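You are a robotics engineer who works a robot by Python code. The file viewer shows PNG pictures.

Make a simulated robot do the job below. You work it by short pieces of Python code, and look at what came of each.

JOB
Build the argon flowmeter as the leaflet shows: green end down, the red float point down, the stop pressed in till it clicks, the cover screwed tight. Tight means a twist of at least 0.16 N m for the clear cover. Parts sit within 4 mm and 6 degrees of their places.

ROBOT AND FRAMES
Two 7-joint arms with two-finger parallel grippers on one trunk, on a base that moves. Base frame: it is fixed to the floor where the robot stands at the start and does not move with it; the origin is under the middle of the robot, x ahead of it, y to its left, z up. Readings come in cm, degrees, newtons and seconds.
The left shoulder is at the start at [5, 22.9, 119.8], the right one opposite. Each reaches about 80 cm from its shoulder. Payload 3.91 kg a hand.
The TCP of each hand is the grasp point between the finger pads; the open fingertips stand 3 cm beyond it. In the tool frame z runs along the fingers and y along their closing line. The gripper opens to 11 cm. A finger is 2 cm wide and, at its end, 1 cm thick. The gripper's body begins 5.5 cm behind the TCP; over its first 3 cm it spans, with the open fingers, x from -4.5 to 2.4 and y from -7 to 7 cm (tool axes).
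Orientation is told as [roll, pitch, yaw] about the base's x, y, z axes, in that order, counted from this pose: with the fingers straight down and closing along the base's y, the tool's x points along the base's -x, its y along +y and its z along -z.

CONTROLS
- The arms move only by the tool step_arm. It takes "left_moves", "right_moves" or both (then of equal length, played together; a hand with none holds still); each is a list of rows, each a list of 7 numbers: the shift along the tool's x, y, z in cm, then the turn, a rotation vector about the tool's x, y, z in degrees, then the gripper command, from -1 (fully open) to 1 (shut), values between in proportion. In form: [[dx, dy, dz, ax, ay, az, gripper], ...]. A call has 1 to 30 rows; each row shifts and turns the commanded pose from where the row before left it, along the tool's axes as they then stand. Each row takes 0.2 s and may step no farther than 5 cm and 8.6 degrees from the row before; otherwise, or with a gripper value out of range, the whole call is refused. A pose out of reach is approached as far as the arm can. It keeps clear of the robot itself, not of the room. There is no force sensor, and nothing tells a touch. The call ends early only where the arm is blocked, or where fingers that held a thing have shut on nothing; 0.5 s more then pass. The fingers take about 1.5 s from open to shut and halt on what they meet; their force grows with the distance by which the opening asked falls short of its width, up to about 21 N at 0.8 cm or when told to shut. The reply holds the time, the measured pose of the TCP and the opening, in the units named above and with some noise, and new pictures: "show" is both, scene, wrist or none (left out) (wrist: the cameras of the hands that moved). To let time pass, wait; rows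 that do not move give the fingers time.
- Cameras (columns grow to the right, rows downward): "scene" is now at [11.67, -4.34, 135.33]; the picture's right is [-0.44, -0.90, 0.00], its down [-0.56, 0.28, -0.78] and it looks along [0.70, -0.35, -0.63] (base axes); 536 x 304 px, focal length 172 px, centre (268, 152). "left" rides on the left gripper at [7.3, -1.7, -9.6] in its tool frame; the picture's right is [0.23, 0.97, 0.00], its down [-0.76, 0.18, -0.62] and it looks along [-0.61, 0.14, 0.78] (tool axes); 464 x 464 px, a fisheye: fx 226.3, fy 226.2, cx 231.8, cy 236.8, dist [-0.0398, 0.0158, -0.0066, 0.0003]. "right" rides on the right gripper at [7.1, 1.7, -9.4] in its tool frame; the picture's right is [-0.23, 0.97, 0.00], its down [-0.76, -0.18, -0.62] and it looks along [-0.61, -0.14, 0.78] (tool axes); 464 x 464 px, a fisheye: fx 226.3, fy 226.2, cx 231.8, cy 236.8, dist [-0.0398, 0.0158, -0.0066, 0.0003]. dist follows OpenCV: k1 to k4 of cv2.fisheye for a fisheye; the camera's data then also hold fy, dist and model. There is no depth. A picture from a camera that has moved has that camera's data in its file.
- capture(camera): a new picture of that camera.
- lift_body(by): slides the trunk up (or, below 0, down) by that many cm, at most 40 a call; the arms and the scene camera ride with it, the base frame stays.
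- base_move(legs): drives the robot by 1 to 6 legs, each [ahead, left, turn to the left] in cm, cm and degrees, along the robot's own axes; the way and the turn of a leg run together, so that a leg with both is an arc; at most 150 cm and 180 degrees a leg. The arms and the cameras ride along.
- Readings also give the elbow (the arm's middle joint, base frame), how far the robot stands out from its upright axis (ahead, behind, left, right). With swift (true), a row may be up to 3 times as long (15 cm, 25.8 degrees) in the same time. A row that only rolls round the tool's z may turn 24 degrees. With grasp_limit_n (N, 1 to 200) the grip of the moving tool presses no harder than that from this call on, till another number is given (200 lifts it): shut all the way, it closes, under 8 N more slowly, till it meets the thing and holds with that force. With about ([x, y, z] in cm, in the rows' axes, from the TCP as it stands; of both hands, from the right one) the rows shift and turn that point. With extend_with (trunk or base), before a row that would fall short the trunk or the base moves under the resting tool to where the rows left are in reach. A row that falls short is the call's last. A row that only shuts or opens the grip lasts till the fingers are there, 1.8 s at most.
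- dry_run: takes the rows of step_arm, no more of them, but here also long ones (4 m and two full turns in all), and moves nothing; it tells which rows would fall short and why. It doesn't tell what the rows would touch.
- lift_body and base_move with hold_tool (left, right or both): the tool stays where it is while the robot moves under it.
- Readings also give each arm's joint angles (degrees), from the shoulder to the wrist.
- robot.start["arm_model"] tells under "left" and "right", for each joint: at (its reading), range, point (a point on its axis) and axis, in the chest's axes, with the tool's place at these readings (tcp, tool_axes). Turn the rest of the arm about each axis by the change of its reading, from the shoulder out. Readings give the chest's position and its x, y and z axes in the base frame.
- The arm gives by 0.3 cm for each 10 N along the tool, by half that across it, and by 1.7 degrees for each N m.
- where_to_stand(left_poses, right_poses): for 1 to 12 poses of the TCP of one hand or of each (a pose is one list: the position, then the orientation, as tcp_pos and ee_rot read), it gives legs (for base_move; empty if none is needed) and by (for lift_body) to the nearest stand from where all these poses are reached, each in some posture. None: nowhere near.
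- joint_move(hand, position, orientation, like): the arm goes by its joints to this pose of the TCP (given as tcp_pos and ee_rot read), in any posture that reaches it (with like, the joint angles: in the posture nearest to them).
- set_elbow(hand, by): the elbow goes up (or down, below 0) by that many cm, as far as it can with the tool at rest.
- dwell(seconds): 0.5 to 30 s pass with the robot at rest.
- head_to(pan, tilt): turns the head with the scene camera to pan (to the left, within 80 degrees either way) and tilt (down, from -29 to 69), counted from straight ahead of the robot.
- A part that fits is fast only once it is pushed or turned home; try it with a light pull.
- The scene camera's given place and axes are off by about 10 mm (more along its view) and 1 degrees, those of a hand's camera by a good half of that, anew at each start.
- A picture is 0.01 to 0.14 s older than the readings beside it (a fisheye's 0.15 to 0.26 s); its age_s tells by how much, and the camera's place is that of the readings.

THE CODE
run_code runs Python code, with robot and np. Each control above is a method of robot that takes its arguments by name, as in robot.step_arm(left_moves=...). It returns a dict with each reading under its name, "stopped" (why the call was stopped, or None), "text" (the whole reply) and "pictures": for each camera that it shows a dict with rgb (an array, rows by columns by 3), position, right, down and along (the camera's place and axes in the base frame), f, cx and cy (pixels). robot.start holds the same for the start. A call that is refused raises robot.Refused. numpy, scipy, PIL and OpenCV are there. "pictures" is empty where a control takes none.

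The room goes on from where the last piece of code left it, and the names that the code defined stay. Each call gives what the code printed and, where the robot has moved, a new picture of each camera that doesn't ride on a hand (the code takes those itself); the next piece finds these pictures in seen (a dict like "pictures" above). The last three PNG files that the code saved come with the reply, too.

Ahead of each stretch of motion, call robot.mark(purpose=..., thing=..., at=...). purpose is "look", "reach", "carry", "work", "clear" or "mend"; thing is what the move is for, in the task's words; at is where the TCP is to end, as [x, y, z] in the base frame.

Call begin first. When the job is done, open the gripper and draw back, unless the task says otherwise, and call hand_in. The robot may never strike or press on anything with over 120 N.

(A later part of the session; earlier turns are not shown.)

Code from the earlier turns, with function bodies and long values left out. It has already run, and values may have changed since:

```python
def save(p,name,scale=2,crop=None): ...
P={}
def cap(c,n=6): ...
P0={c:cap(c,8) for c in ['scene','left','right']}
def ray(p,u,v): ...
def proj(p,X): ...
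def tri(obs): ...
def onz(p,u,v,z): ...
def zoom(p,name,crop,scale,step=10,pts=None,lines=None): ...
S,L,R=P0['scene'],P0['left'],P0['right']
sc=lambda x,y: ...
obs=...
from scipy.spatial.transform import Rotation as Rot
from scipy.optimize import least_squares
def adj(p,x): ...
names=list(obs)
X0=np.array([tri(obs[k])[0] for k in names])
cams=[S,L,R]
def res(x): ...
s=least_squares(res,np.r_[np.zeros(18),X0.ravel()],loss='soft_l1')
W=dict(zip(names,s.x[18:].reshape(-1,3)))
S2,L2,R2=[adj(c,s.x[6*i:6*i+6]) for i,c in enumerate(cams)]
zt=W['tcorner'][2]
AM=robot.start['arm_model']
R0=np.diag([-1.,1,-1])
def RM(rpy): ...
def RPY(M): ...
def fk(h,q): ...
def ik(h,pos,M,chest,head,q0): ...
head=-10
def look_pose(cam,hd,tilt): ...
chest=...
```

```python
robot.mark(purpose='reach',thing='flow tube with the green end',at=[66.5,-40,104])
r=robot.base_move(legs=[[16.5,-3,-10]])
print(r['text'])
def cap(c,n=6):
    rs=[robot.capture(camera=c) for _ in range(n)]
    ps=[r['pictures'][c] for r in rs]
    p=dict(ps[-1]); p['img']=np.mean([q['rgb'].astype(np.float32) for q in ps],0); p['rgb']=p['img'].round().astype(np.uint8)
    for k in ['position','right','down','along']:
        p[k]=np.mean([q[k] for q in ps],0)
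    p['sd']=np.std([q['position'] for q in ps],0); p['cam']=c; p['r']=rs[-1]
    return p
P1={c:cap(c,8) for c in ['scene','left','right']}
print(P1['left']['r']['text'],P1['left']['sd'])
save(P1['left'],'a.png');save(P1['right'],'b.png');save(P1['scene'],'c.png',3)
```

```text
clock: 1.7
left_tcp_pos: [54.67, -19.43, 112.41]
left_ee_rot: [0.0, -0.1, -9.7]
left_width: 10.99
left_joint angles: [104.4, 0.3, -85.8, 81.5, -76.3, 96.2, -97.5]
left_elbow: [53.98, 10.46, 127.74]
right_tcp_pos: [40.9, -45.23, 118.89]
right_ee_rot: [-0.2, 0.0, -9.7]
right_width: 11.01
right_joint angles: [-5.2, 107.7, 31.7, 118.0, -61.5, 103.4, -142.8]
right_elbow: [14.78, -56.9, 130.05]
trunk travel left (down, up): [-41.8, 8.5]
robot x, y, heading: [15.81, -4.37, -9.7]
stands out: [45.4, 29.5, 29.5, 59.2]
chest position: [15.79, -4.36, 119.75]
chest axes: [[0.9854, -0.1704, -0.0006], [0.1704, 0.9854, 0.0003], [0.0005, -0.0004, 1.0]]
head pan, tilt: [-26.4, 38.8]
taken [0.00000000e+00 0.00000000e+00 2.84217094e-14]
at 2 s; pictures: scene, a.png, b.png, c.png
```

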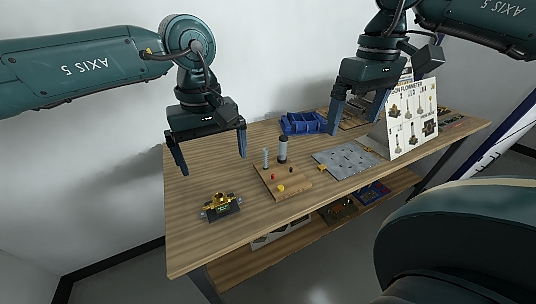

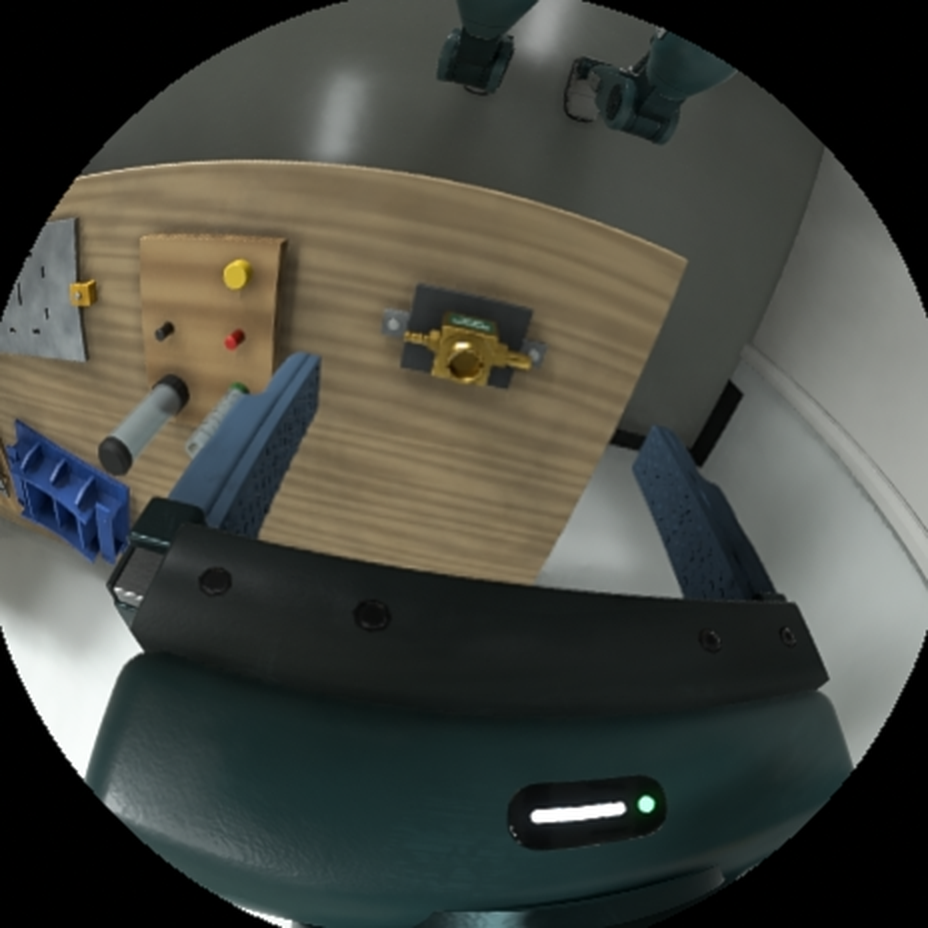

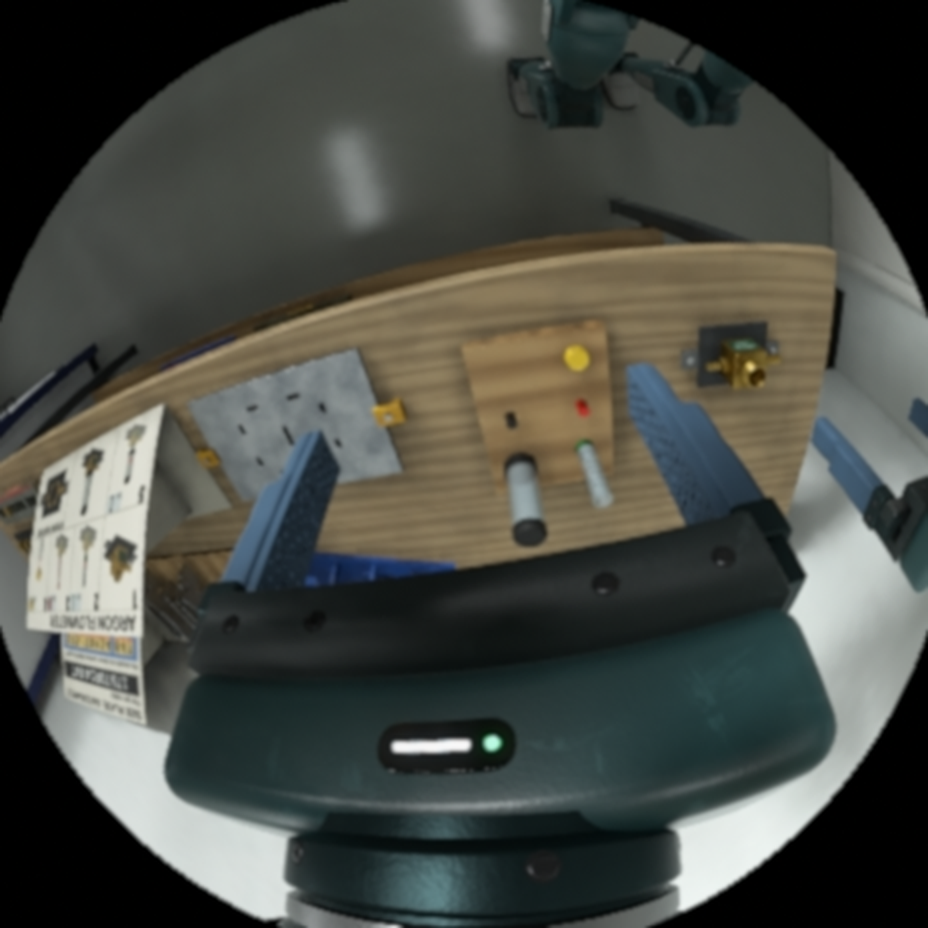

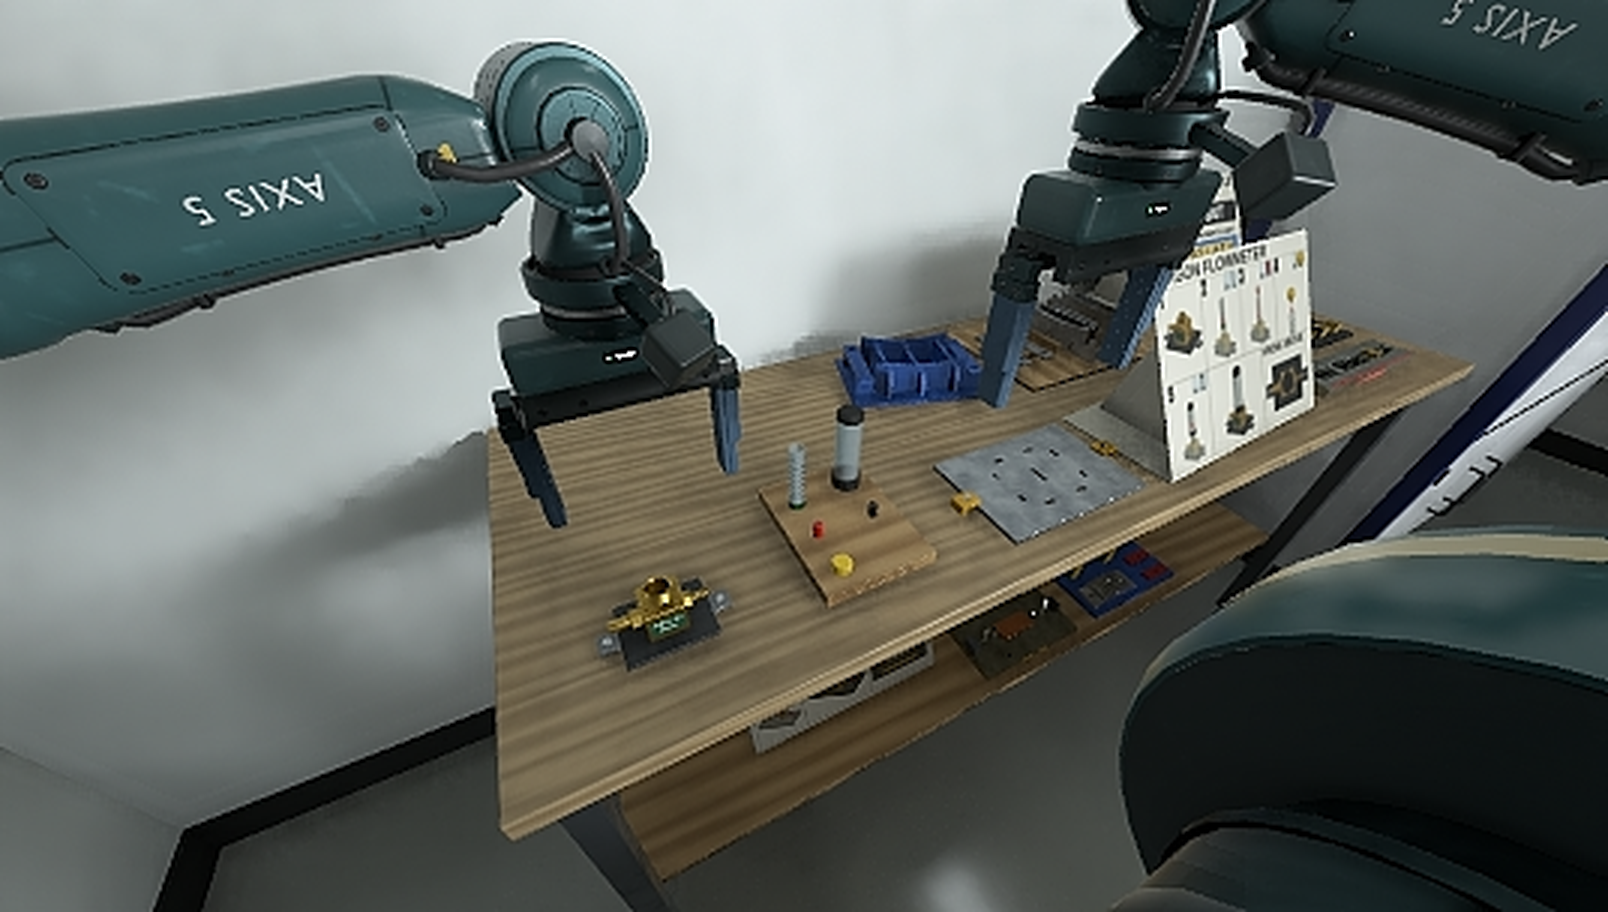

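```python
S1,L1,R1=P1['scene'],P1['left'],P1['right']
zoom(L1,'a.png',(40,105,160,245),8)
zoom(L1,'b.png',(185,135,280,205),12)
zoom(R1,'c.png',(220,145,400,280),7)
```

```text
at 2 s; pictures: a.png, b.png, c.png
```

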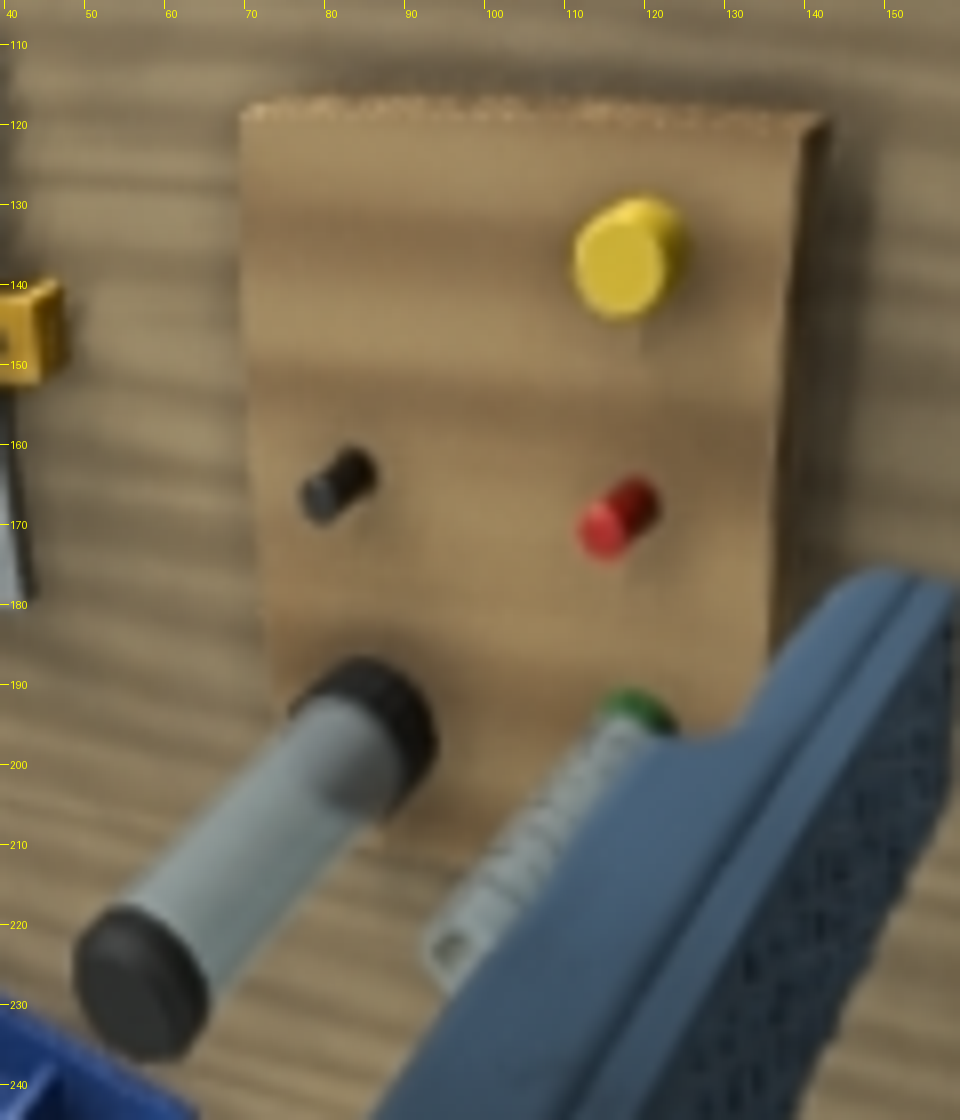

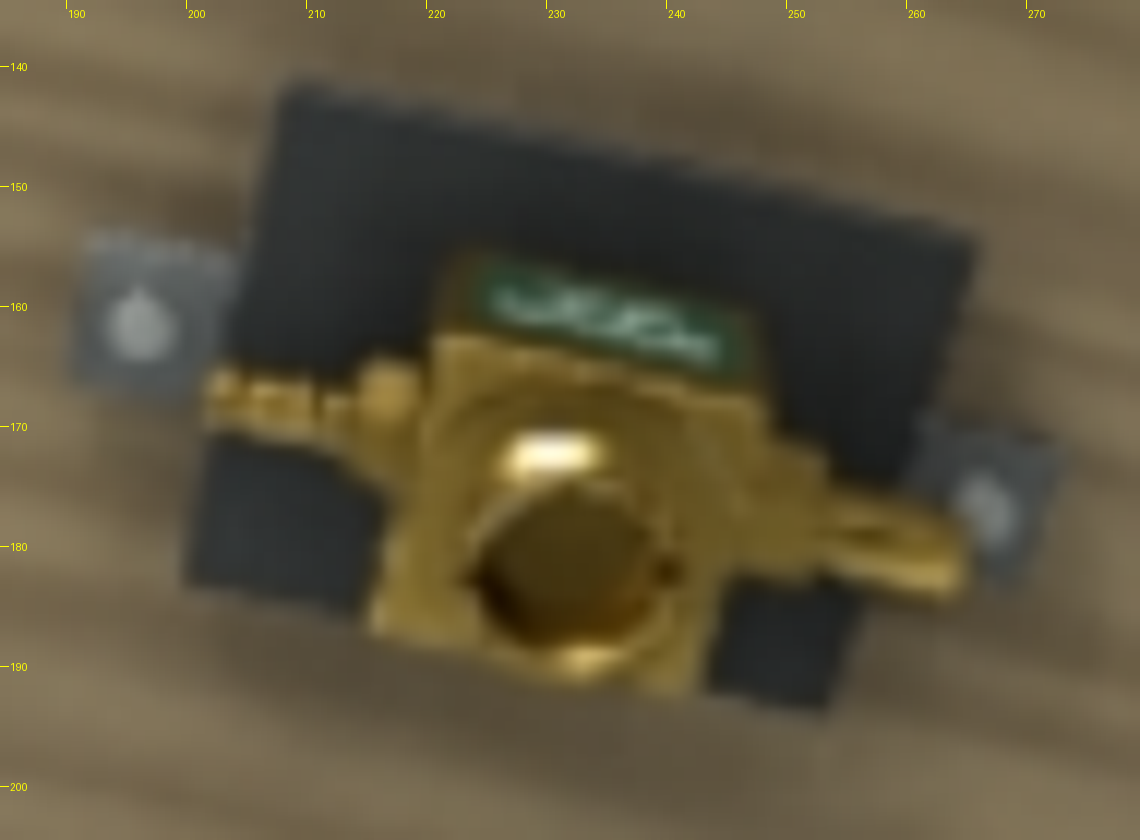

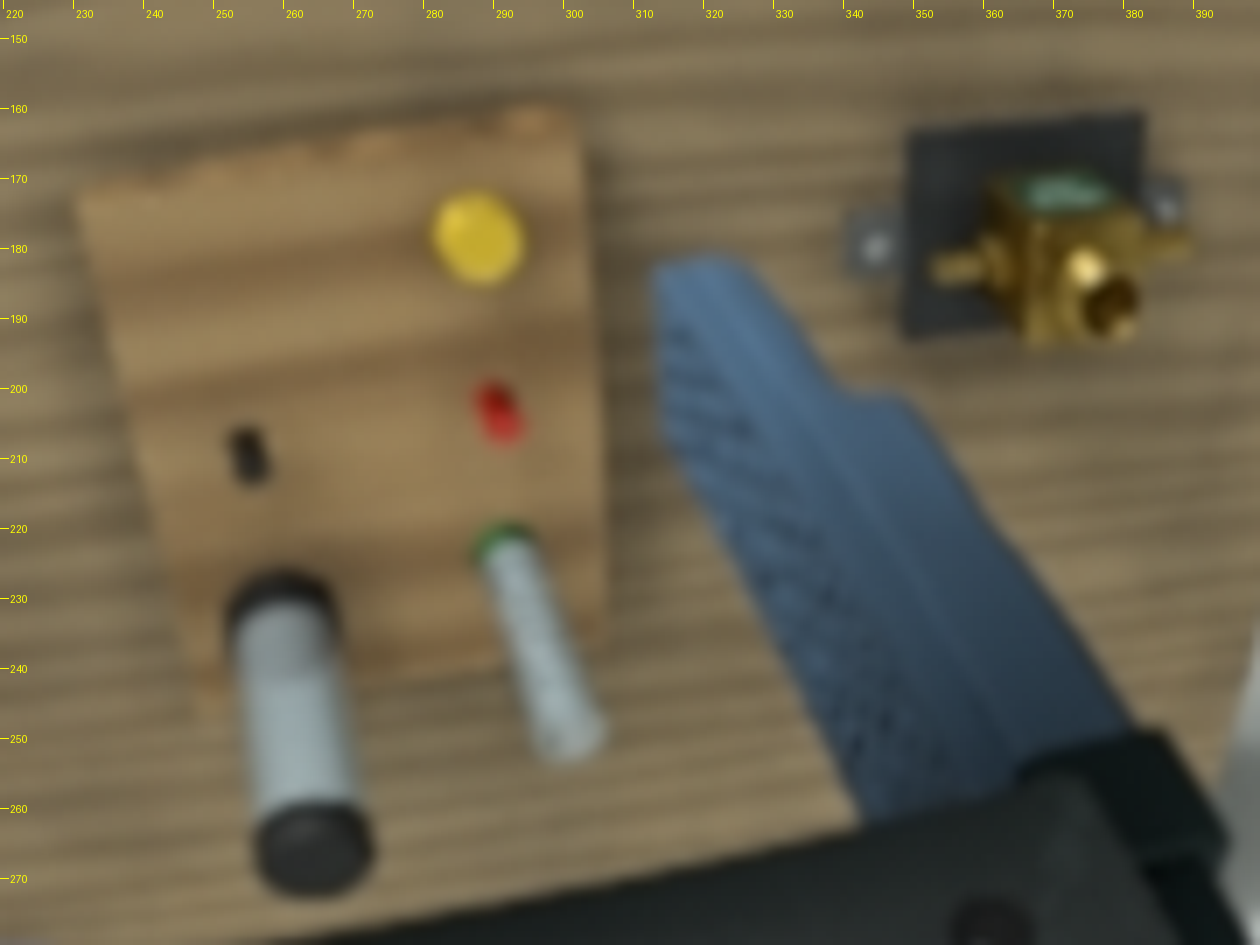

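```python
zoom(S1,'a.png',(190,125,325,230),9)
zoom(S1,'b.png',(378,70,445,165),10)
```

```text
at 2 s; pictures: a.png, b.png
```

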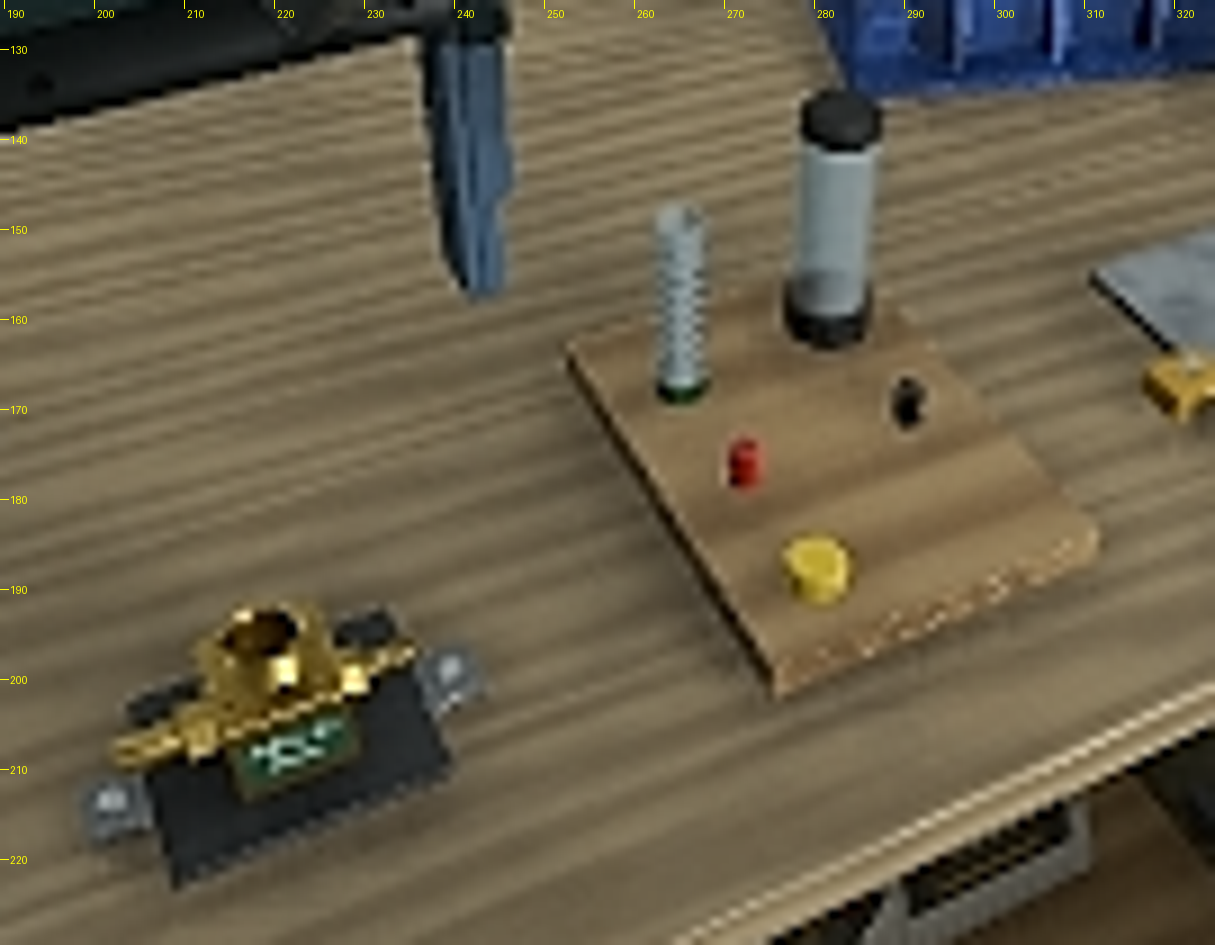

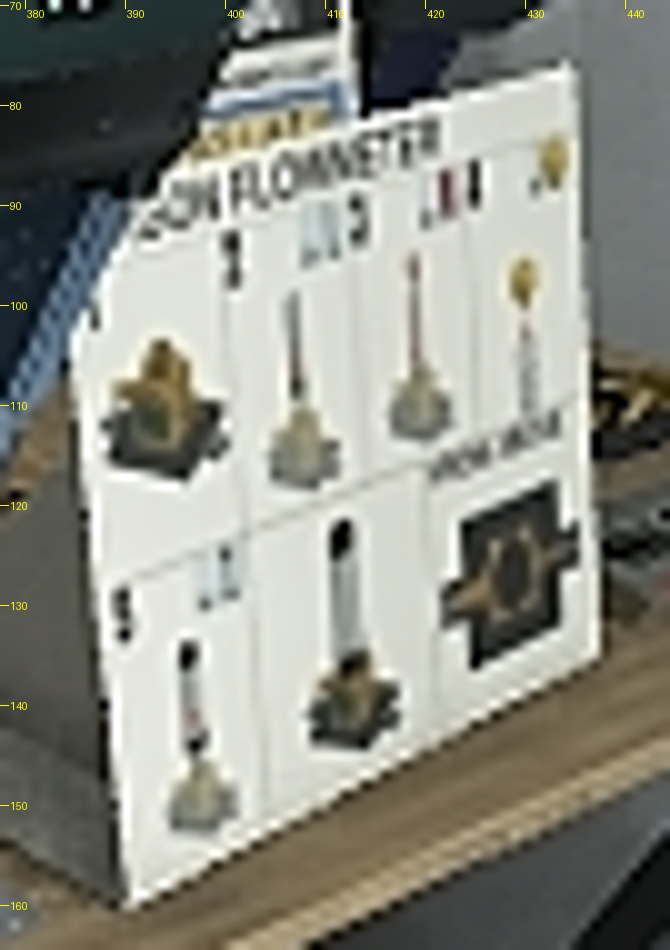

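```python
def Z(crop,s): return lambda x,y:(crop[0]+x/s-.5,crop[1]+y/s-.5)
def add(p,f,**kw):
    for k,v in kw.items():
        obs[k]=[o for o in obs.get(k,[]) if o[0] is not p]+[(p,*f(*v))]
add(L1,Z((40,105),8),stop_top=(620,268),red_top=(602,531),red_bot=(637,505),black_top=(321,499),cover_top=(138,990),rack_fl_bot=(830,116),rack_fr_top=(240,118))
add(L1,Z((185,135),12),screwR=(141,327),screwL=(985,510),plateFR=(281,88),plateFL=(980,243),plateBR=(184,585),plateBL=(826,711),sock_top=(572,572))
add(R1,Z((220,145),7),stop_top=(482,243),red_top=(505,425),red_bot=(493,399),black_top=(253,470),cover_top=(315,855),tube_top=(570,738),rack_fr_top=(76,198),screwR=(876,247),screwL=(1166,207),plateFR=(906,131),plateFL=(1145,113),plateBR=(902,339),sock_top=(1112,305))
add(S1,Z((190,125),9),stop_top=(818,560),red_top=(744,449),black_top=(909,387),cover_top=(842,113),tube_top=(681,218),tube_bot=(682,387),rack_fl_bot=(778,699),rack_fr_top=(1101,526),screwR=(451,670),screwL=(111,802),plateFR=(455,769),plateFL=(174,886),plateBR=(386,608),plateBL=(123,704),sock_top=(261,632))
def adj(p,x):
    q=dict(p); B=np.c_[p['right'],p['down'],p['along']]; u,_,vt=np.linalg.svd(B); B=u@vt
    q['position']=p['position']+B@x[:3]; B=B@Rot.from_rotvec(np.radians(x[3:6])).as_matrix()
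    q['right'],q['down'],q['along']=B.T
    return q
for c in P0: P0[c]['cam']=c
CI={'scene':0,'left':1,'right':2}
def BA(extra=None,verbose=True):
    global CAL,W
    names=[k for k in obs if len(obs[k])>1]; X0=np.array([tri(obs[k])[0] for k in names])
    def res(x,pr=False):
        cs={};X=dict(zip(names,x[18:].reshape(-1,3))); r=[]
        for k in names:
            e=[]
            for p,u,v in obs[k]:
                if id(p) not in cs: i=CI[p['cam']]; cs[id(p)]=adj(p,x[6*i:6*i+6])
                e+=list((proj(cs[id(p)],X[k])-[u,v]))
            r+=[a/.4 for a in e]
            if pr: print(k,X[k].round(2),np.round(e,1))
        r+=list(x[:6]/0.7)+list(x[6:18]/0.35)
        for a,b in[('tube_top','tube_bot'),('cover_top','cover_bot'),('red_top','red_bot')]: r+=list((X[a]-X[b])[:2]/0.15)
        r+=[X['leg'][2]/.5,X['wallc'][2]/.5,(X['screwL'][2]-X['screwR'][2])/.03,(X['tcorner'][2]-X['rack_fl_bot'][2])/.1]+[(X['plateFL'][2]-X[k][2])/.05 for k in('plateFR','plateBR','plateBL')]
        if extra: r+=list(extra(x[:18],X))
        return np.array(r)
    s=least_squares(res,np.r_[np.zeros(18),X0.ravel()],loss='soft_l1')
    CAL=s.x[:18].reshape(3,6); W=dict(zip(names,s.x[18:].reshape(-1,3)))
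    sd=np.sqrt(np.diag(np.linalg.inv(s.jac.T@s.jac)))
    print(s.cost,'\n',CAL.round(2),'\n',sd[:18].reshape(3,6).round(2)); res(s.x,verbose)
def C(p): return adj(p,CAL[CI[p['cam']]])
np.set_printoptions(suppress=True,linewidth=200)
BA()
```

```text
41.33025083831715 
 [[ 0.29  0.88  0.42  0.23  1.08 -0.03]
 [ 0.14  0.13  0.19  0.16 -0.23 -0.16]
 [-0.34  0.01 -1.46 -0.09  0.04 -0.01]] 
 [[0.35 0.33 0.35 0.2  0.24 0.22]
 [0.3  0.27 0.36 0.23 0.21 0.17]
 [0.27 0.24 0.35 0.2  0.22 0.19]]
stop_top [ 55.02 -38.71  87.09] [ 0.1 -0.2  0.1 -0.1  0.1  0.1  0.2 -0.2 -0.2  0.2 -0.  -0.2]
red_top [ 60.97 -39.72  87.7 ] [ 0.4  0.2 -0.2  0.1  0.2  0.1  0.3  0.1 -0.2 -0.1  0.1 -0.2]
red_bot [ 60.99 -39.72  86.06] [ 0.1  0.1  0.1  0.3  0.  -0.2 -0.2 -0.   0.  -0. ]
black_top [ 59.51 -47.66  87.8 ] [-0.1  0.3 -0.1  0.2  0.   0.1  0.1 -0.1 -0.1 -0.1  0.1 -0.1]
tube_bot [ 67.02 -40.84  85.93] [-0.1 -0.1  0.1  0.2 -0.2 -0.3 -0.2 -0.2]
tube_top [ 67.12 -40.81  95.42] [ 0.2  0.1 -0.3  0.2 -0.1 -0.4 -0.3 -0. ]
cover_top [ 66.6  -49.02  97.6 ] [ 0.2  0.3  0.   0.4 -0.  -0.3 -0.   0.2 -0.1  0.1]
cover_bot [ 66.6  -49.01  86.26] [-0.1 -0.6 -0.   0.1 -0.1 -0.4]
rack_fl_bot [ 52.5  -34.57  84.59] [ 0.2 -0.1  0.1  0.1 -0.3  0.   0.1 -0.3 -0.5 -0.5]
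rack_fr_top [ 49.99 -49.58  86.06] [-0.   0.3 -0.6 -0.2  0.   1.   0.5 -0.5 -0.1  1.5 -0.1  0.3]
sock_top [ 61.7  -19.04  90.64] [-0.1 -0.3 -0.1  0.2 -0.2  0.4  0.3 -0.4 -0.2  0.2]
screwR [ 60.62 -25.3   84.84] [ 0.1 -0.3  0.1  0.   0.   0.1 -0.1 -0.4 -0.  -0.2]
screwL [ 62.77 -12.9   84.84] [-0.2 -0.1  0.2 -0.1 -0.3 -0.1  0.1  0.2 -0.   0.1]
tcorner [51.74  0.04 84.59] [-0.1  0.6 -0.3  0.   0.2  0.1]
wallc [126.57  65.78   0.16] [-0.2  0.1  0.   0.  -1.4  0. ]
wallc2 [123.53  64.    14.25] [-0.  -0.2  0.1 -0.2 -0.1  0.1]
leg [53.52 -2.8  -0.29] [ 0.9 -0.1  0.1 -0.3  0.8  0.3]
plateFL [ 58.67 -13.45  84.66] [ 0.7  0.9  0.1  0.3 -0.2  0.1  0.1 -0.7 -0.2 -0.1]
plateFR [ 56.98 -23.36  84.66] [ 0.3  0.7  0.  -0.1 -0.   0.1  0.2  0.  -0.  -0.4]
plateBR [ 64.81 -24.7   84.66] [ 0.  -0.2  0.   0.2 -0.1 -0.1]
plateBL [ 66.47 -14.81  84.66] [0.1 0.1 0.3 0.2]
at 2 s; pictures: none, as the robot has not moved
```

```python
def toolcam(p,pos,rpy):
    M=RM(rpy); q=dict(p); q['position']=M.T@(p['position']-pos)
    for k in['right','down','along']: q[k]=M.T@p[k]
    return q
r1=r
for h,p0,p1 in[('left',L,L1),('right',R,R1)]:
    for p,rr in[(p0,robot.start),(p1,r1)]:
        q=toolcam(p,rr[h+'_tcp_pos'],rr[h+'_ee_rot']); print(h,q['position'].round(2),q['right'].round(4),q['along'].round(4))
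TL=toolcam(L1,r1['left_tcp_pos'],r1['left_ee_rot']);TR=toolcam(R1,r1['right_tcp_pos'],r1['right_ee_rot'])
def fl(p,w=11):
    return [proj(p,np.array([[1,s*w/2,z] for z in np.linspace(-3,3,7)]+[[-1,s*w/2,z] for z in np.linspace(3,-3,7)])) for s in(1,-1)]
def bright(p,g=.6):
    q=dict(p); q['rgb']=(255*(p['rgb']/255.)**g).astype(np.uint8); return q
zoom(bright(TL),'a.png',(50,165,420,340),4,20,lines=fl(TL))
zoom(bright(TR),'b.png',(50,165,420,340),4,20,lines=fl(TR))
```

```text
left [ 7.35 -1.77 -9.49] [0.226  0.9741 0.0015] [-0.6064  0.1395  0.7827]
left [ 7.25 -1.7  -9.54] [0.227  0.9739 0.0006] [-0.6053  0.1407  0.7835]
right [ 7.23  1.67 -9.42] [-0.225   0.9744 -0.0014] [-0.6085 -0.1393  0.7813]
right [ 7.    1.76 -9.29] [-0.2291  0.9734 -0.0037] [-0.6074 -0.14    0.782 ]
at 2 s; pictures: a.png, b.png
```

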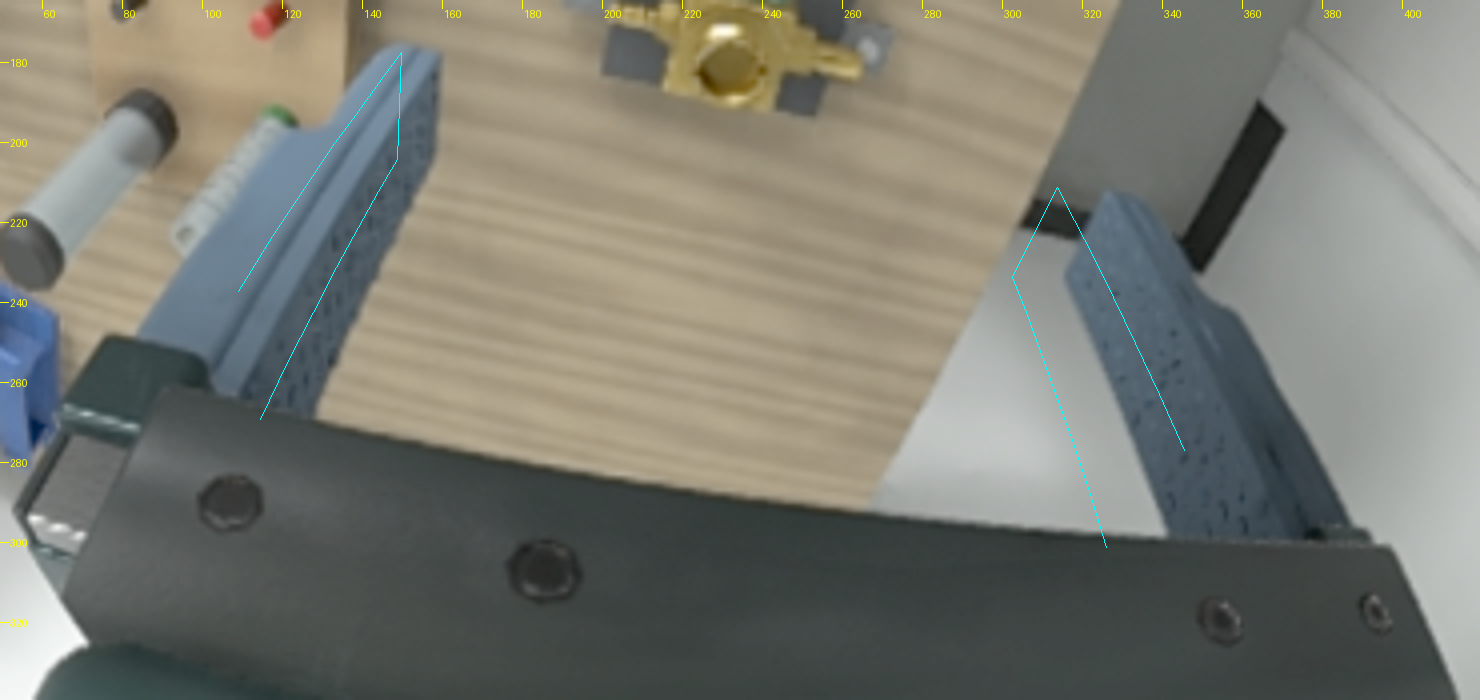

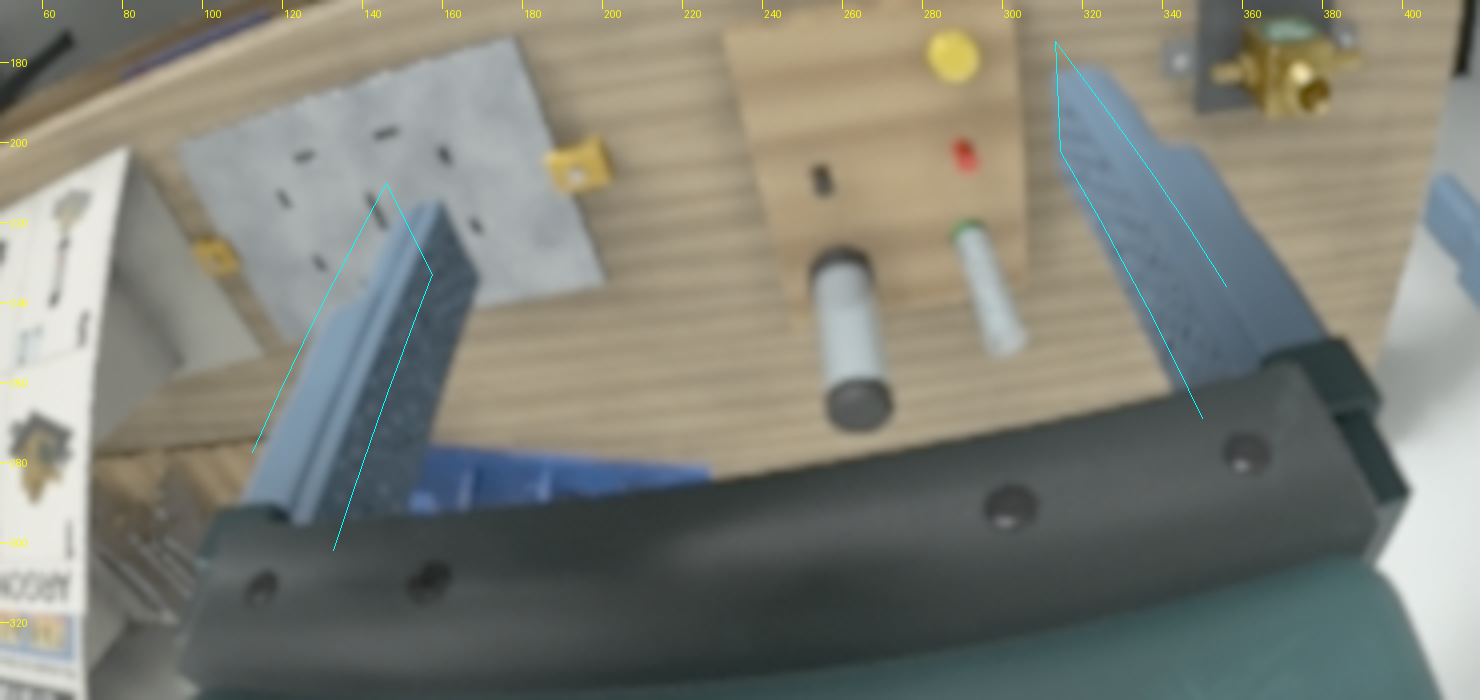

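```python
print(P['left']['position'],L['position'],L1['position'],robot.capture(camera='left')['pictures']['left']['position'],R['position'],R1['position'],S['position'],S1['position'],seen['scene']['position'])
print(L['along'],L1['along'],L['right'],L1['right'],R['along'],R1['along'],R['right'],R1['right'])
def nomcam(p,pos,sg):
    q=dict(p); q['position']=np.array(pos); 
    q['right']=np.array([sg*.2268,.9739,0]); a=np.array([-.6068,sg*.1413,.7822]); q['along']=a/np.linalg.norm(a); q['down']=np.cross(q['along'],q['right']); return q
TL=nomcam(L1,[7.3,-1.73,-9.55],1);TR=nomcam(R1,[7.11,1.71,-9.38],-1)
zoom(bright(TL),'a.png',(135,165,345,245),8,10)
zoom(bright(TR),'b.png',(135,165,345,245),8,10)
```

```text
[ 33.56  -9.9  121.82] [ 33.56  -9.9  121.82] [ 47.22 -19.88 121.94] [ 47.22 -19.88 121.94] [ 24.54 -34.34 128.24] [ 34.3  -42.28 128.17] [ 11.67  -4.34 135.33] [ 26.59 -10.69 135.32] [ 26.59 -10.69 135.32]
[ 0.6062  0.1419 -0.7825] [ 0.6217  0.0365 -0.7824] [-0.2277  0.9737  0.0002] [-0.0597  0.9982 -0.001 ] [ 0.6071 -0.1407 -0.7821] [ 0.5747 -0.243  -0.7815] [ 0.225   0.9744 -0.0007] [0.3898 0.9209 0.0003]
at 2 s; pictures: a.png, b.png
```

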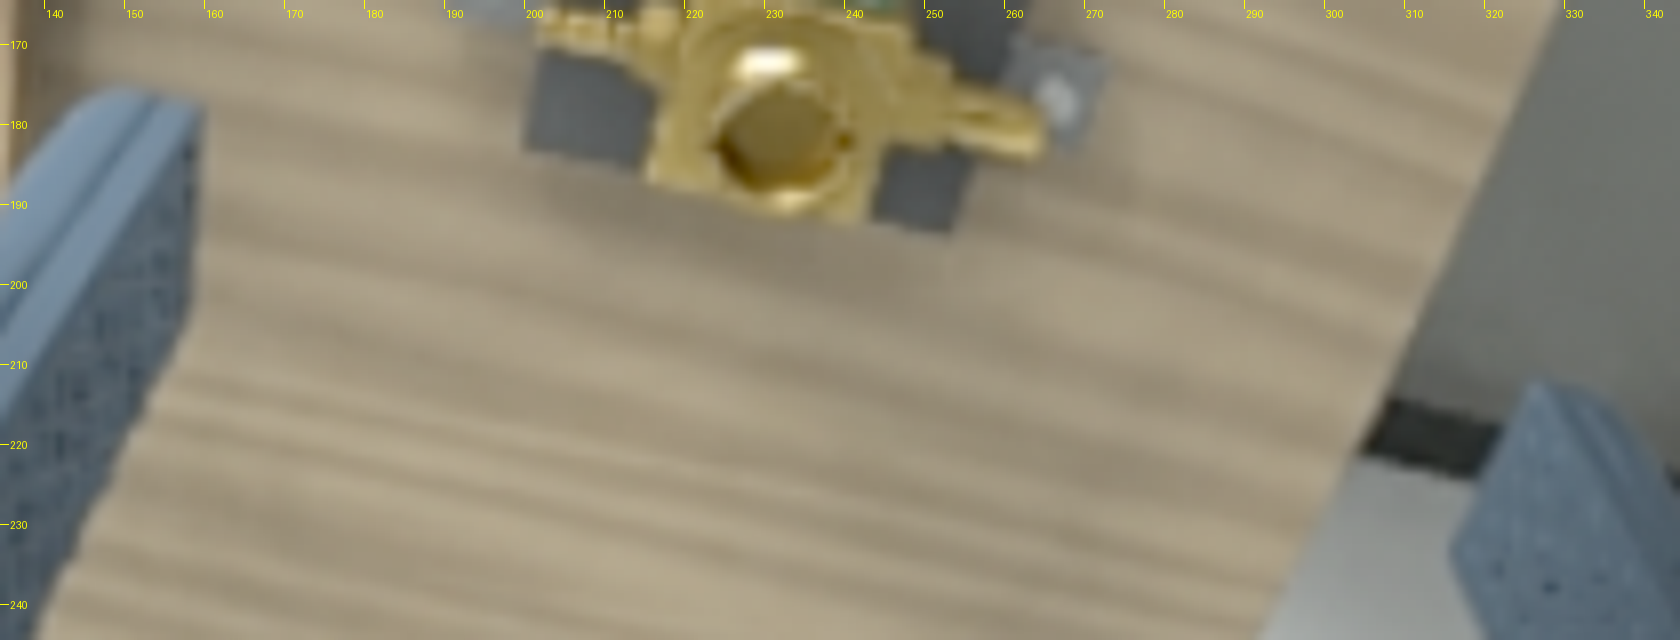

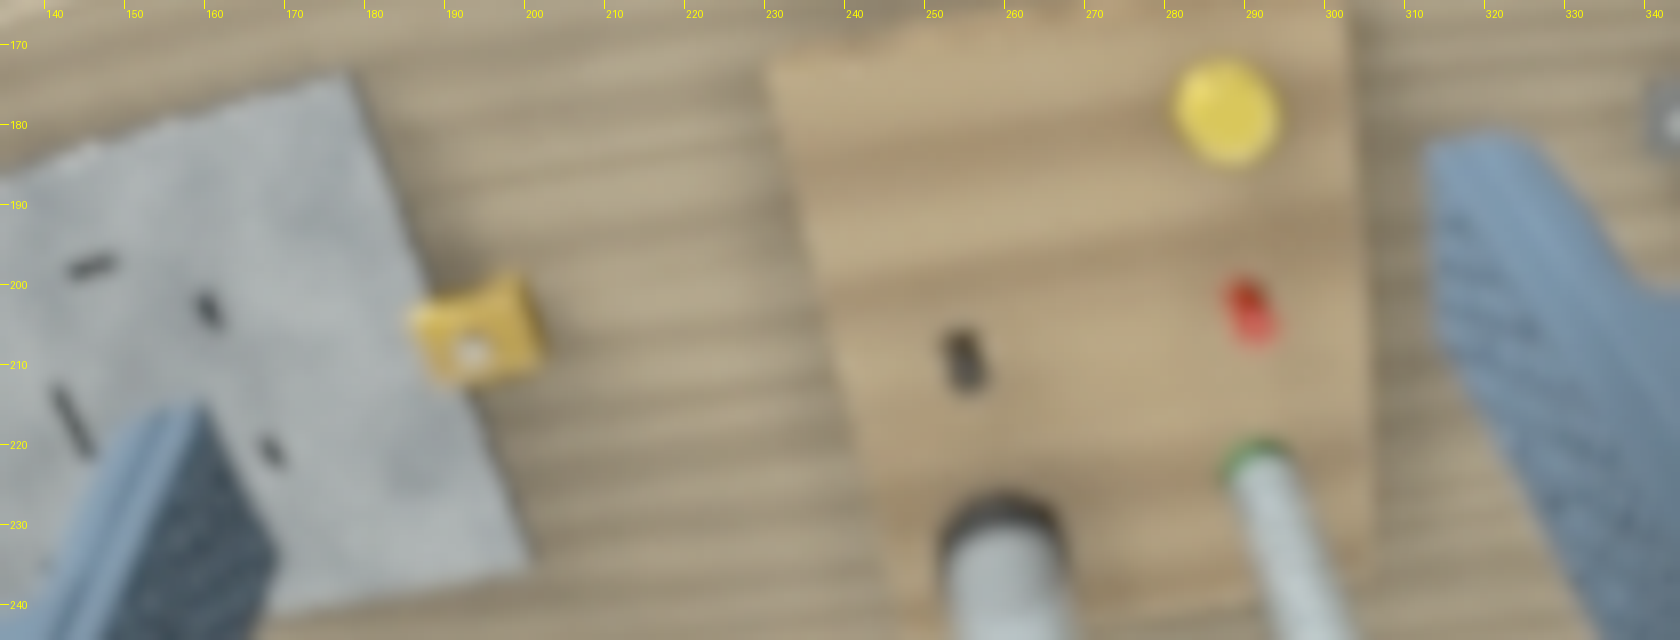

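```python
f8=Z((135,165),8);f4=Z((50,165),4)
G=[]  # (cam, fn(g)->tool point, uv, sigma)
def gadd(T,kind,sx,sy,uv,sig=.6,w=11):
    if kind=='tip': fn=lambda g:np.array([sx*g[0],sy*(w/2+g[2]),g[1]])
    elif kind=='s1': fn=lambda g:np.array([g[3],sy*g[4],g[5]])
    elif kind=='s2': fn=lambda g:np.array([g[3],sy*g[6],g[5]])
    G.append((T,fn,np.array(uv),sig))
for T,pp in[(TL,[(206,104),(192,325),(1535,378),(1447,550)]),(TR,[(203,402),(281,560),(1422,143),(1436,338)])]:
    for (sx,sy),q in zip([(1,-1),(-1,-1),(1,1),(-1,1)],pp): gadd(T,'tip',sx,sy,f8(*q))
for T,pp in[(TL,[(231,502),(545,571),(1221,621),(1376,612)]),(TR,[(262,588),(430,582),(1011,506),(1247,453)])]:
    for (k,sy),q in zip([('s1',-1),('s2',-1),('s2',1),('s1',1)],pp): gadd(T,k,1,sy,f4(*q))
VERT=[('tube_top','tube_bot'),('cover_top','cover_bot'),('red_top','red_bot')]
def BA(extra=None,verbose=True):
    global CAL,W,GP,VN
    names=[k for k in obs if len(obs[k])>1]; X0=np.array([tri(obs[k])[0] for k in names])
    views=list({id(o[0]):o[0] for k in names for o in obs[k]}.values()); nv=len(views)
    def res(x,pr=False):
        g=x[18:25]; vn=x[25:25+6*nv].reshape(-1,6); X=dict(zip(names,x[25+6*nv:].reshape(-1,3))); r=[]
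        cs={id(p):adj(p,x[6*CI[p['cam']]:][:6]+vn[i]) for i,p in enumerate(views)}
        for k in names:
            e=[]
            for p,u,v in obs[k]: e+=list((proj(cs[id(p)],X[k])-[u,v]))
            r+=[a/.4 for a in e]
            if pr: print(k,X[k].round(2),np.round(e,1))
        ts={'left':adj(TL,x[6:12]),'right':adj(TR,x[12:18])}
        e=np.array([(proj(ts[T['cam']],fn(g))-uv)/sg for T,fn,uv,sg in G]); r+=list(e.ravel())
        if pr: print('grip',g.round(2),(e*.6).round(1).tolist())
        r+=[(g[0]-.9)/.1,(g[1]-3)/.05,g[2]/.02]
        r+=list(x[:6]/0.7)+list(x[6:18]/np.array([.4,.4,.7,.35,.35,.35]*2))+list((vn/[.05,.05,.05,.07,.07,.07]).ravel())
        for a,b in VERT: r+=list((X[a]-X[b])[:2]/0.1)
        r+=[X['leg'][2]/.5,X['wallc'][2]/.5,(X['screwL'][2]-X['screwR'][2])/.03,(X['tcorner'][2]-X['rack_fl_bot'][2])/.1]+[(X['plateFL'][2]-X[k][2])/.05 for k in('plateFR','plateBR','plateBL')]
        if extra: r+=list(extra(x[:18],X))
        return np.array(r)
    s=least_squares(res,np.r_[np.zeros(18),[.9,3,0,1.5,5,-4.8,3],np.zeros(6*nv),X0.ravel()],loss='soft_l1',f_scale=1.5,max_nfev=40)
    CAL=s.x[:18].reshape(3,6); W=dict(zip(names,s.x[25+6*nv:].reshape(-1,3))); GP=s.x[18:25]
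    VN={id(p):s.x[25+6*i:31+6*i] for i,p in enumerate(views)}
    sd=np.sqrt(np.diag(np.linalg.pinv(s.jac.T@s.jac)))
    print(s.cost,'\n',CAL.round(2),'\n',sd[:18].reshape(3,6).round(2)); res(s.x,verbose)
def C(p): return adj(p,CAL[CI[p['cam']]]+VN.get(id(p),0))
import time;t=time.time();BA();print(time.time()-t)
```

```text
53.42352483606153 
 [[ 0.88  0.8   1.21  0.26  1.18  0.24]
 [-0.72 -0.01  0.4   0.18 -0.4   0.33]
 [-0.27 -0.11 -1.34 -0.11 -0.51  0.33]] 
 [[0.21 0.22 0.17 0.23 0.21 0.15]
 [0.04 0.06 0.08 0.21 0.15 0.1 ]
 [0.03 0.06 0.09 0.19 0.12 0.11]]
stop_top [ 54.69 -39.12  87.4 ] [-0.  -0.3  0.1 -0.1  0.1  0.1  0.1 -0.2 -0.2  0.2  0.  -0. ]
red_top [ 60.54 -40.18  87.99] [ 0.3  0.1 -0.1  0.1  0.2  0.   0.3  0.2 -0.1 -0.1  0.2 -0. ]
red_bot [ 60.56 -40.18  86.37] [ 0.   0.   0.1  0.2  0.1 -0.3 -0.3  0.   0.  -0.1]
black_top [ 59.07 -48.01  88.04] [-0.1  0.2 -0.1  0.1  0.1 -0.  -0.1  0.1 -0.1 -0.1  0.2  0.1]
tube_bot [ 66.55 -41.35  86.21] [-0.1 -0.3  0.1  0.3 -0.1 -0.4 -0.1 -0.1]
tube_top [ 66.6  -41.32  95.59] [ 0.1 -0.  -0.3  0.3 -0.2 -0.5 -0.2  0. ]
cover_top [ 66.03 -49.39  97.69] [ 0.1  0.3  0.1  0.4 -0.1  0.1 -0.1 -0.1  0.   0.3]
cover_bot [ 66.04 -49.41  86.54] [-0.1 -0.7 -0.1  0.1  0.1 -0.6]
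rack_fl_bot [ 52.24 -35.03  84.94] [ 0.  -0.2  0.2 -0.  -0.4  0.1  0.  -0.4 -0.5 -0.4]
rack_fr_top [ 49.68 -49.85  86.26] [-0.1  0.3 -0.4 -0.4  0.1  1.   0.3 -0.4 -0.1  1.6 -0.   0.6]
sock_top [ 61.41 -19.85  90.96] [-0.1 -0.3 -0.4  0.3  0.   0.3  0.3 -0.3 -0.1  0.2]
screwR [ 60.34 -25.98  85.15] [-0.  -0.4 -0.1  0.   0.1  0.  -0.2 -0.3 -0.  -0.1]
screwL [ 62.56 -13.81  85.15] [-0.2 -0.3  0.3 -0.2 -0.2 -0.2  0.1  0.3  0.1  0.1]
tcorner [51.77 -0.97 84.95] [-0.2  0.2 -0.1 -0.1  0.   0.1]
wallc [127.37  64.56   0.14] [-0.2 -0.   0.1  0.1 -0.7 -0.1]
wallc2 [126.16  64.02  12.06] [-0.1 -0.1 -0.1 -0.1  0.   0. ]
leg [53.87 -3.58 -0.27] [ 0.9  0.   0.  -0.1  0.9  0.2]
plateFL [ 58.52 -14.32  85.  ] [ 0.6  0.5  0.1  0.4 -0.2  0.1  0.1 -0.5 -0.2 -0.2]
plateFR [ 56.75 -24.05  85.01] [ 0.1  0.5 -0.2 -0.   0.1 -0.1  0.2  0.1 -0.1 -0.3]
plateBR [ 64.45 -25.44  85.  ] [ 0.1 -0.2  0.   0.3  0.  -0. ]
plateBL [ 66.19 -15.73  85.  ] [0.2 0.2 0.4 0.1]
grip [ 0.97  2.99 -0.01  2.31  4.5  -6.28  2.47] [[-0.1, -0.1], [-0.0, -0.8], [0.1, 0.1], [-0.1, 0.7], [0.3, -0.4], [0.5, 0.1], [0.6, 0.3], [0.1, -0.3], [-0.0, 0.2], [0.1, -0.2], [-0.1, -0.2], [-0.2, 0.2], [-0.4, 0.3], [-0.1, 0.1], [0.0, 0.1], [-0.2, -0.3]]
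9.242326974868774
at 2 s; pictures: none, as the robot has not moved
```

```python
from scipy.spatial.transform import Slerp
from scipy.interpolate import PchipInterpolator
TC={'left':TL,'right':TR}
def campose(p):
    T=TC[p['cam']]; B=np.c_[p['right'],p['down'],p['along']]; Bt=np.c_[T['right'],T['down'],T['along']]
    M=Rot.from_matrix(B@Bt.T).as_matrix(); return p['position']-M@T['position'],M
def fuse(h,r,p):
    a,A=campose(p); b=np.array(r[h+'_tcp_pos']);B=RM(r[h+'_ee_rot'])
    return (a+b)/2,Rot.from_matrix([A,B]).mean().as_matrix()
CMD={h:list(fuse(h,r1,P1[h]))+[-1.] for h in('left','right')}
gw=lambda w:1-2*w/11
def path(h,wps,M1=None,g=None,n=None,v=3.5,rad=2.5,wv=7.,gspan=(0,1),rspan=(0,1)):
    p0,M0,g0=CMD[h]; M1=M0 if M1 is None else M1; g=g0 if g is None else g
    P=[np.array(p0,float)]+[np.array(w,float) for w in wps]; Q=[P[0]]
    for i in range(1,len(P)-1):
        a=P[i-1]-P[i];b=P[i+1]-P[i];la=np.linalg.norm(a);lb=np.linalg.norm(b)
        A=P[i]+a/la*min(rad,la*(1 if i==1 else .5));B=P[i]+b/lb*min(rad,lb*(1 if i==len(P)-2 else .5))
        Q+=[(1-t)**2*A+2*t*(1-t)*P[i]+t*t*B for t in np.linspace(0,1,12)]
    Q=np.array(Q+[P[-1]]); s=np.r_[0,np.cumsum(np.linalg.norm(np.diff(Q,axis=0),axis=1)+1e-9)]
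    ang=np.degrees(Rot.from_matrix(M0.T@M1).magnitude())
    if n is None: n=int(max(2,np.ceil(s[-1]/v/.7),np.ceil(ang/wv/.7/(rspan[1]-rspan[0]))))
    t=(np.arange(n)+.5)/n; vel=np.minimum(1,np.minimum(t,1-t)/.3); u=np.cumsum(vel)/vel.sum()
    sl=Slerp([0,1],Rot.from_matrix([M0,M1])); rows=[];p,M=P[0],M0
    for k in u:
        q=np.array([np.interp(k*s[-1],s,Q[:,j]) for j in range(3)]); N=sl(np.clip((k-rspan[0])/(rspan[1]-rspan[0]),0,1)).as_matrix()
        rows.append([float(x) for x in np.r_[M.T@(q-p),np.degrees(Rot.from_matrix(M.T@N).as_rotvec()),g0+(g-g0)*np.clip((k-gspan[0])/(gspan[1]-gspan[0]),0,1)]]); p,M=q,N
    return rows,[P[-1],M1,g]
YAW=-20; MD=RM([0,0,YAW])
pl,Ml=look_pose([67.2,-3.9,101.5],-105,7); print(pl,RPY(Ml))
rl,el=path('left',[pl+[0,1.5,7],pl],Ml,n=24,rad=8)
rr,er=path('right',[[66.58,-41.33,106],[66.58,-41.33,100.3]],MD,g=gw(4.2),n=24,rad=5)
print(np.abs(rl).max(0),np.linalg.norm(np.array(rl)[:,3:6],axis=1).max())
print(robot.dry_run(left_moves=rl,right_moves=rr)['text'])
```

```text
[ 63.32204094 -11.80444461  93.0844674 ] [ 0. 83. 75.]
[1.36355031 0.82445604 0.65827164 3.59411773 3.94715394 4.06786884 1.        ] 6.71157682105208
every row is in reach
at 2 s; pictures: scene
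```

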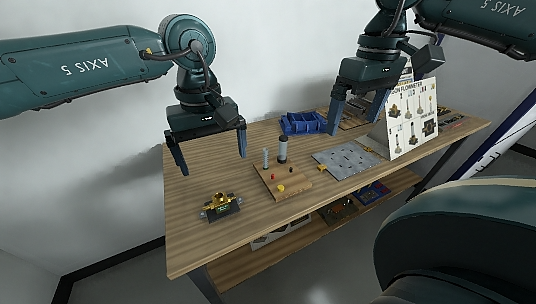

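```python
def longrows(h,poses):
    p,M,g=CMD[h]; rows=[]
    for q,N in poses:
        q=np.array(q,float); rows.append([float(x) for x in np.r_[M.T@(q-p),np.degrees(Rot.from_matrix(M.T@N).as_rotvec()),g]]);p,M=q,N
    return rows
ps=[[66.6,-41.3,106],[66.6,-41.3,96],[66.6,-41.3,104],[61.4,-19.9,104],[61.4,-19.9,99],[61.4,-19.9,105],[60.5,-40.2,105],[60.5,-40.2,90],[60.5,-40.2,105],[61.4,-19.9,105],[54.7,-39.1,105],[54.7,-39.1,89.5],[54.7,-39.1,105],[61.4,-19.9,105],[66,-49.4,105],[66,-49.4,99],[66,-49.4,115],[61.4,-19.9,115],[61.4,-19.9,102]]
d=robot.dry_run(right_moves=longrows('right',[(p,MD) for p in ps])); print(d)
```

```text
{'stopped': None, 'text': 'right hand would fall short: row 2, 4, 5, 6, 7, 8, 10, 11, 14, 15, 18, 19 (row 2: joint 1, 2 at its end (1 is at the shoulder); short by 4.4 cm and 0.0 degrees; the last pose is in reach with the trunk moved by -25.0 cm; with extend_with the robot looks for a place from which the rows are in reach)', 'right hand would fall short': 'row 2, 4, 5, 6, 7, 8, 10, 11, 14, 15, 18, 19 (row 2: joint 1, 2 at its end (1 is at the shoulder); short by 4.4 cm and 0.0 degrees; the last pose is in reach with the trunk moved by -25.0 cm; with extend_with the robot looks for a place from which the rows are in reach)', 'pictures': {}}
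at 2 s; pictures: scene
```

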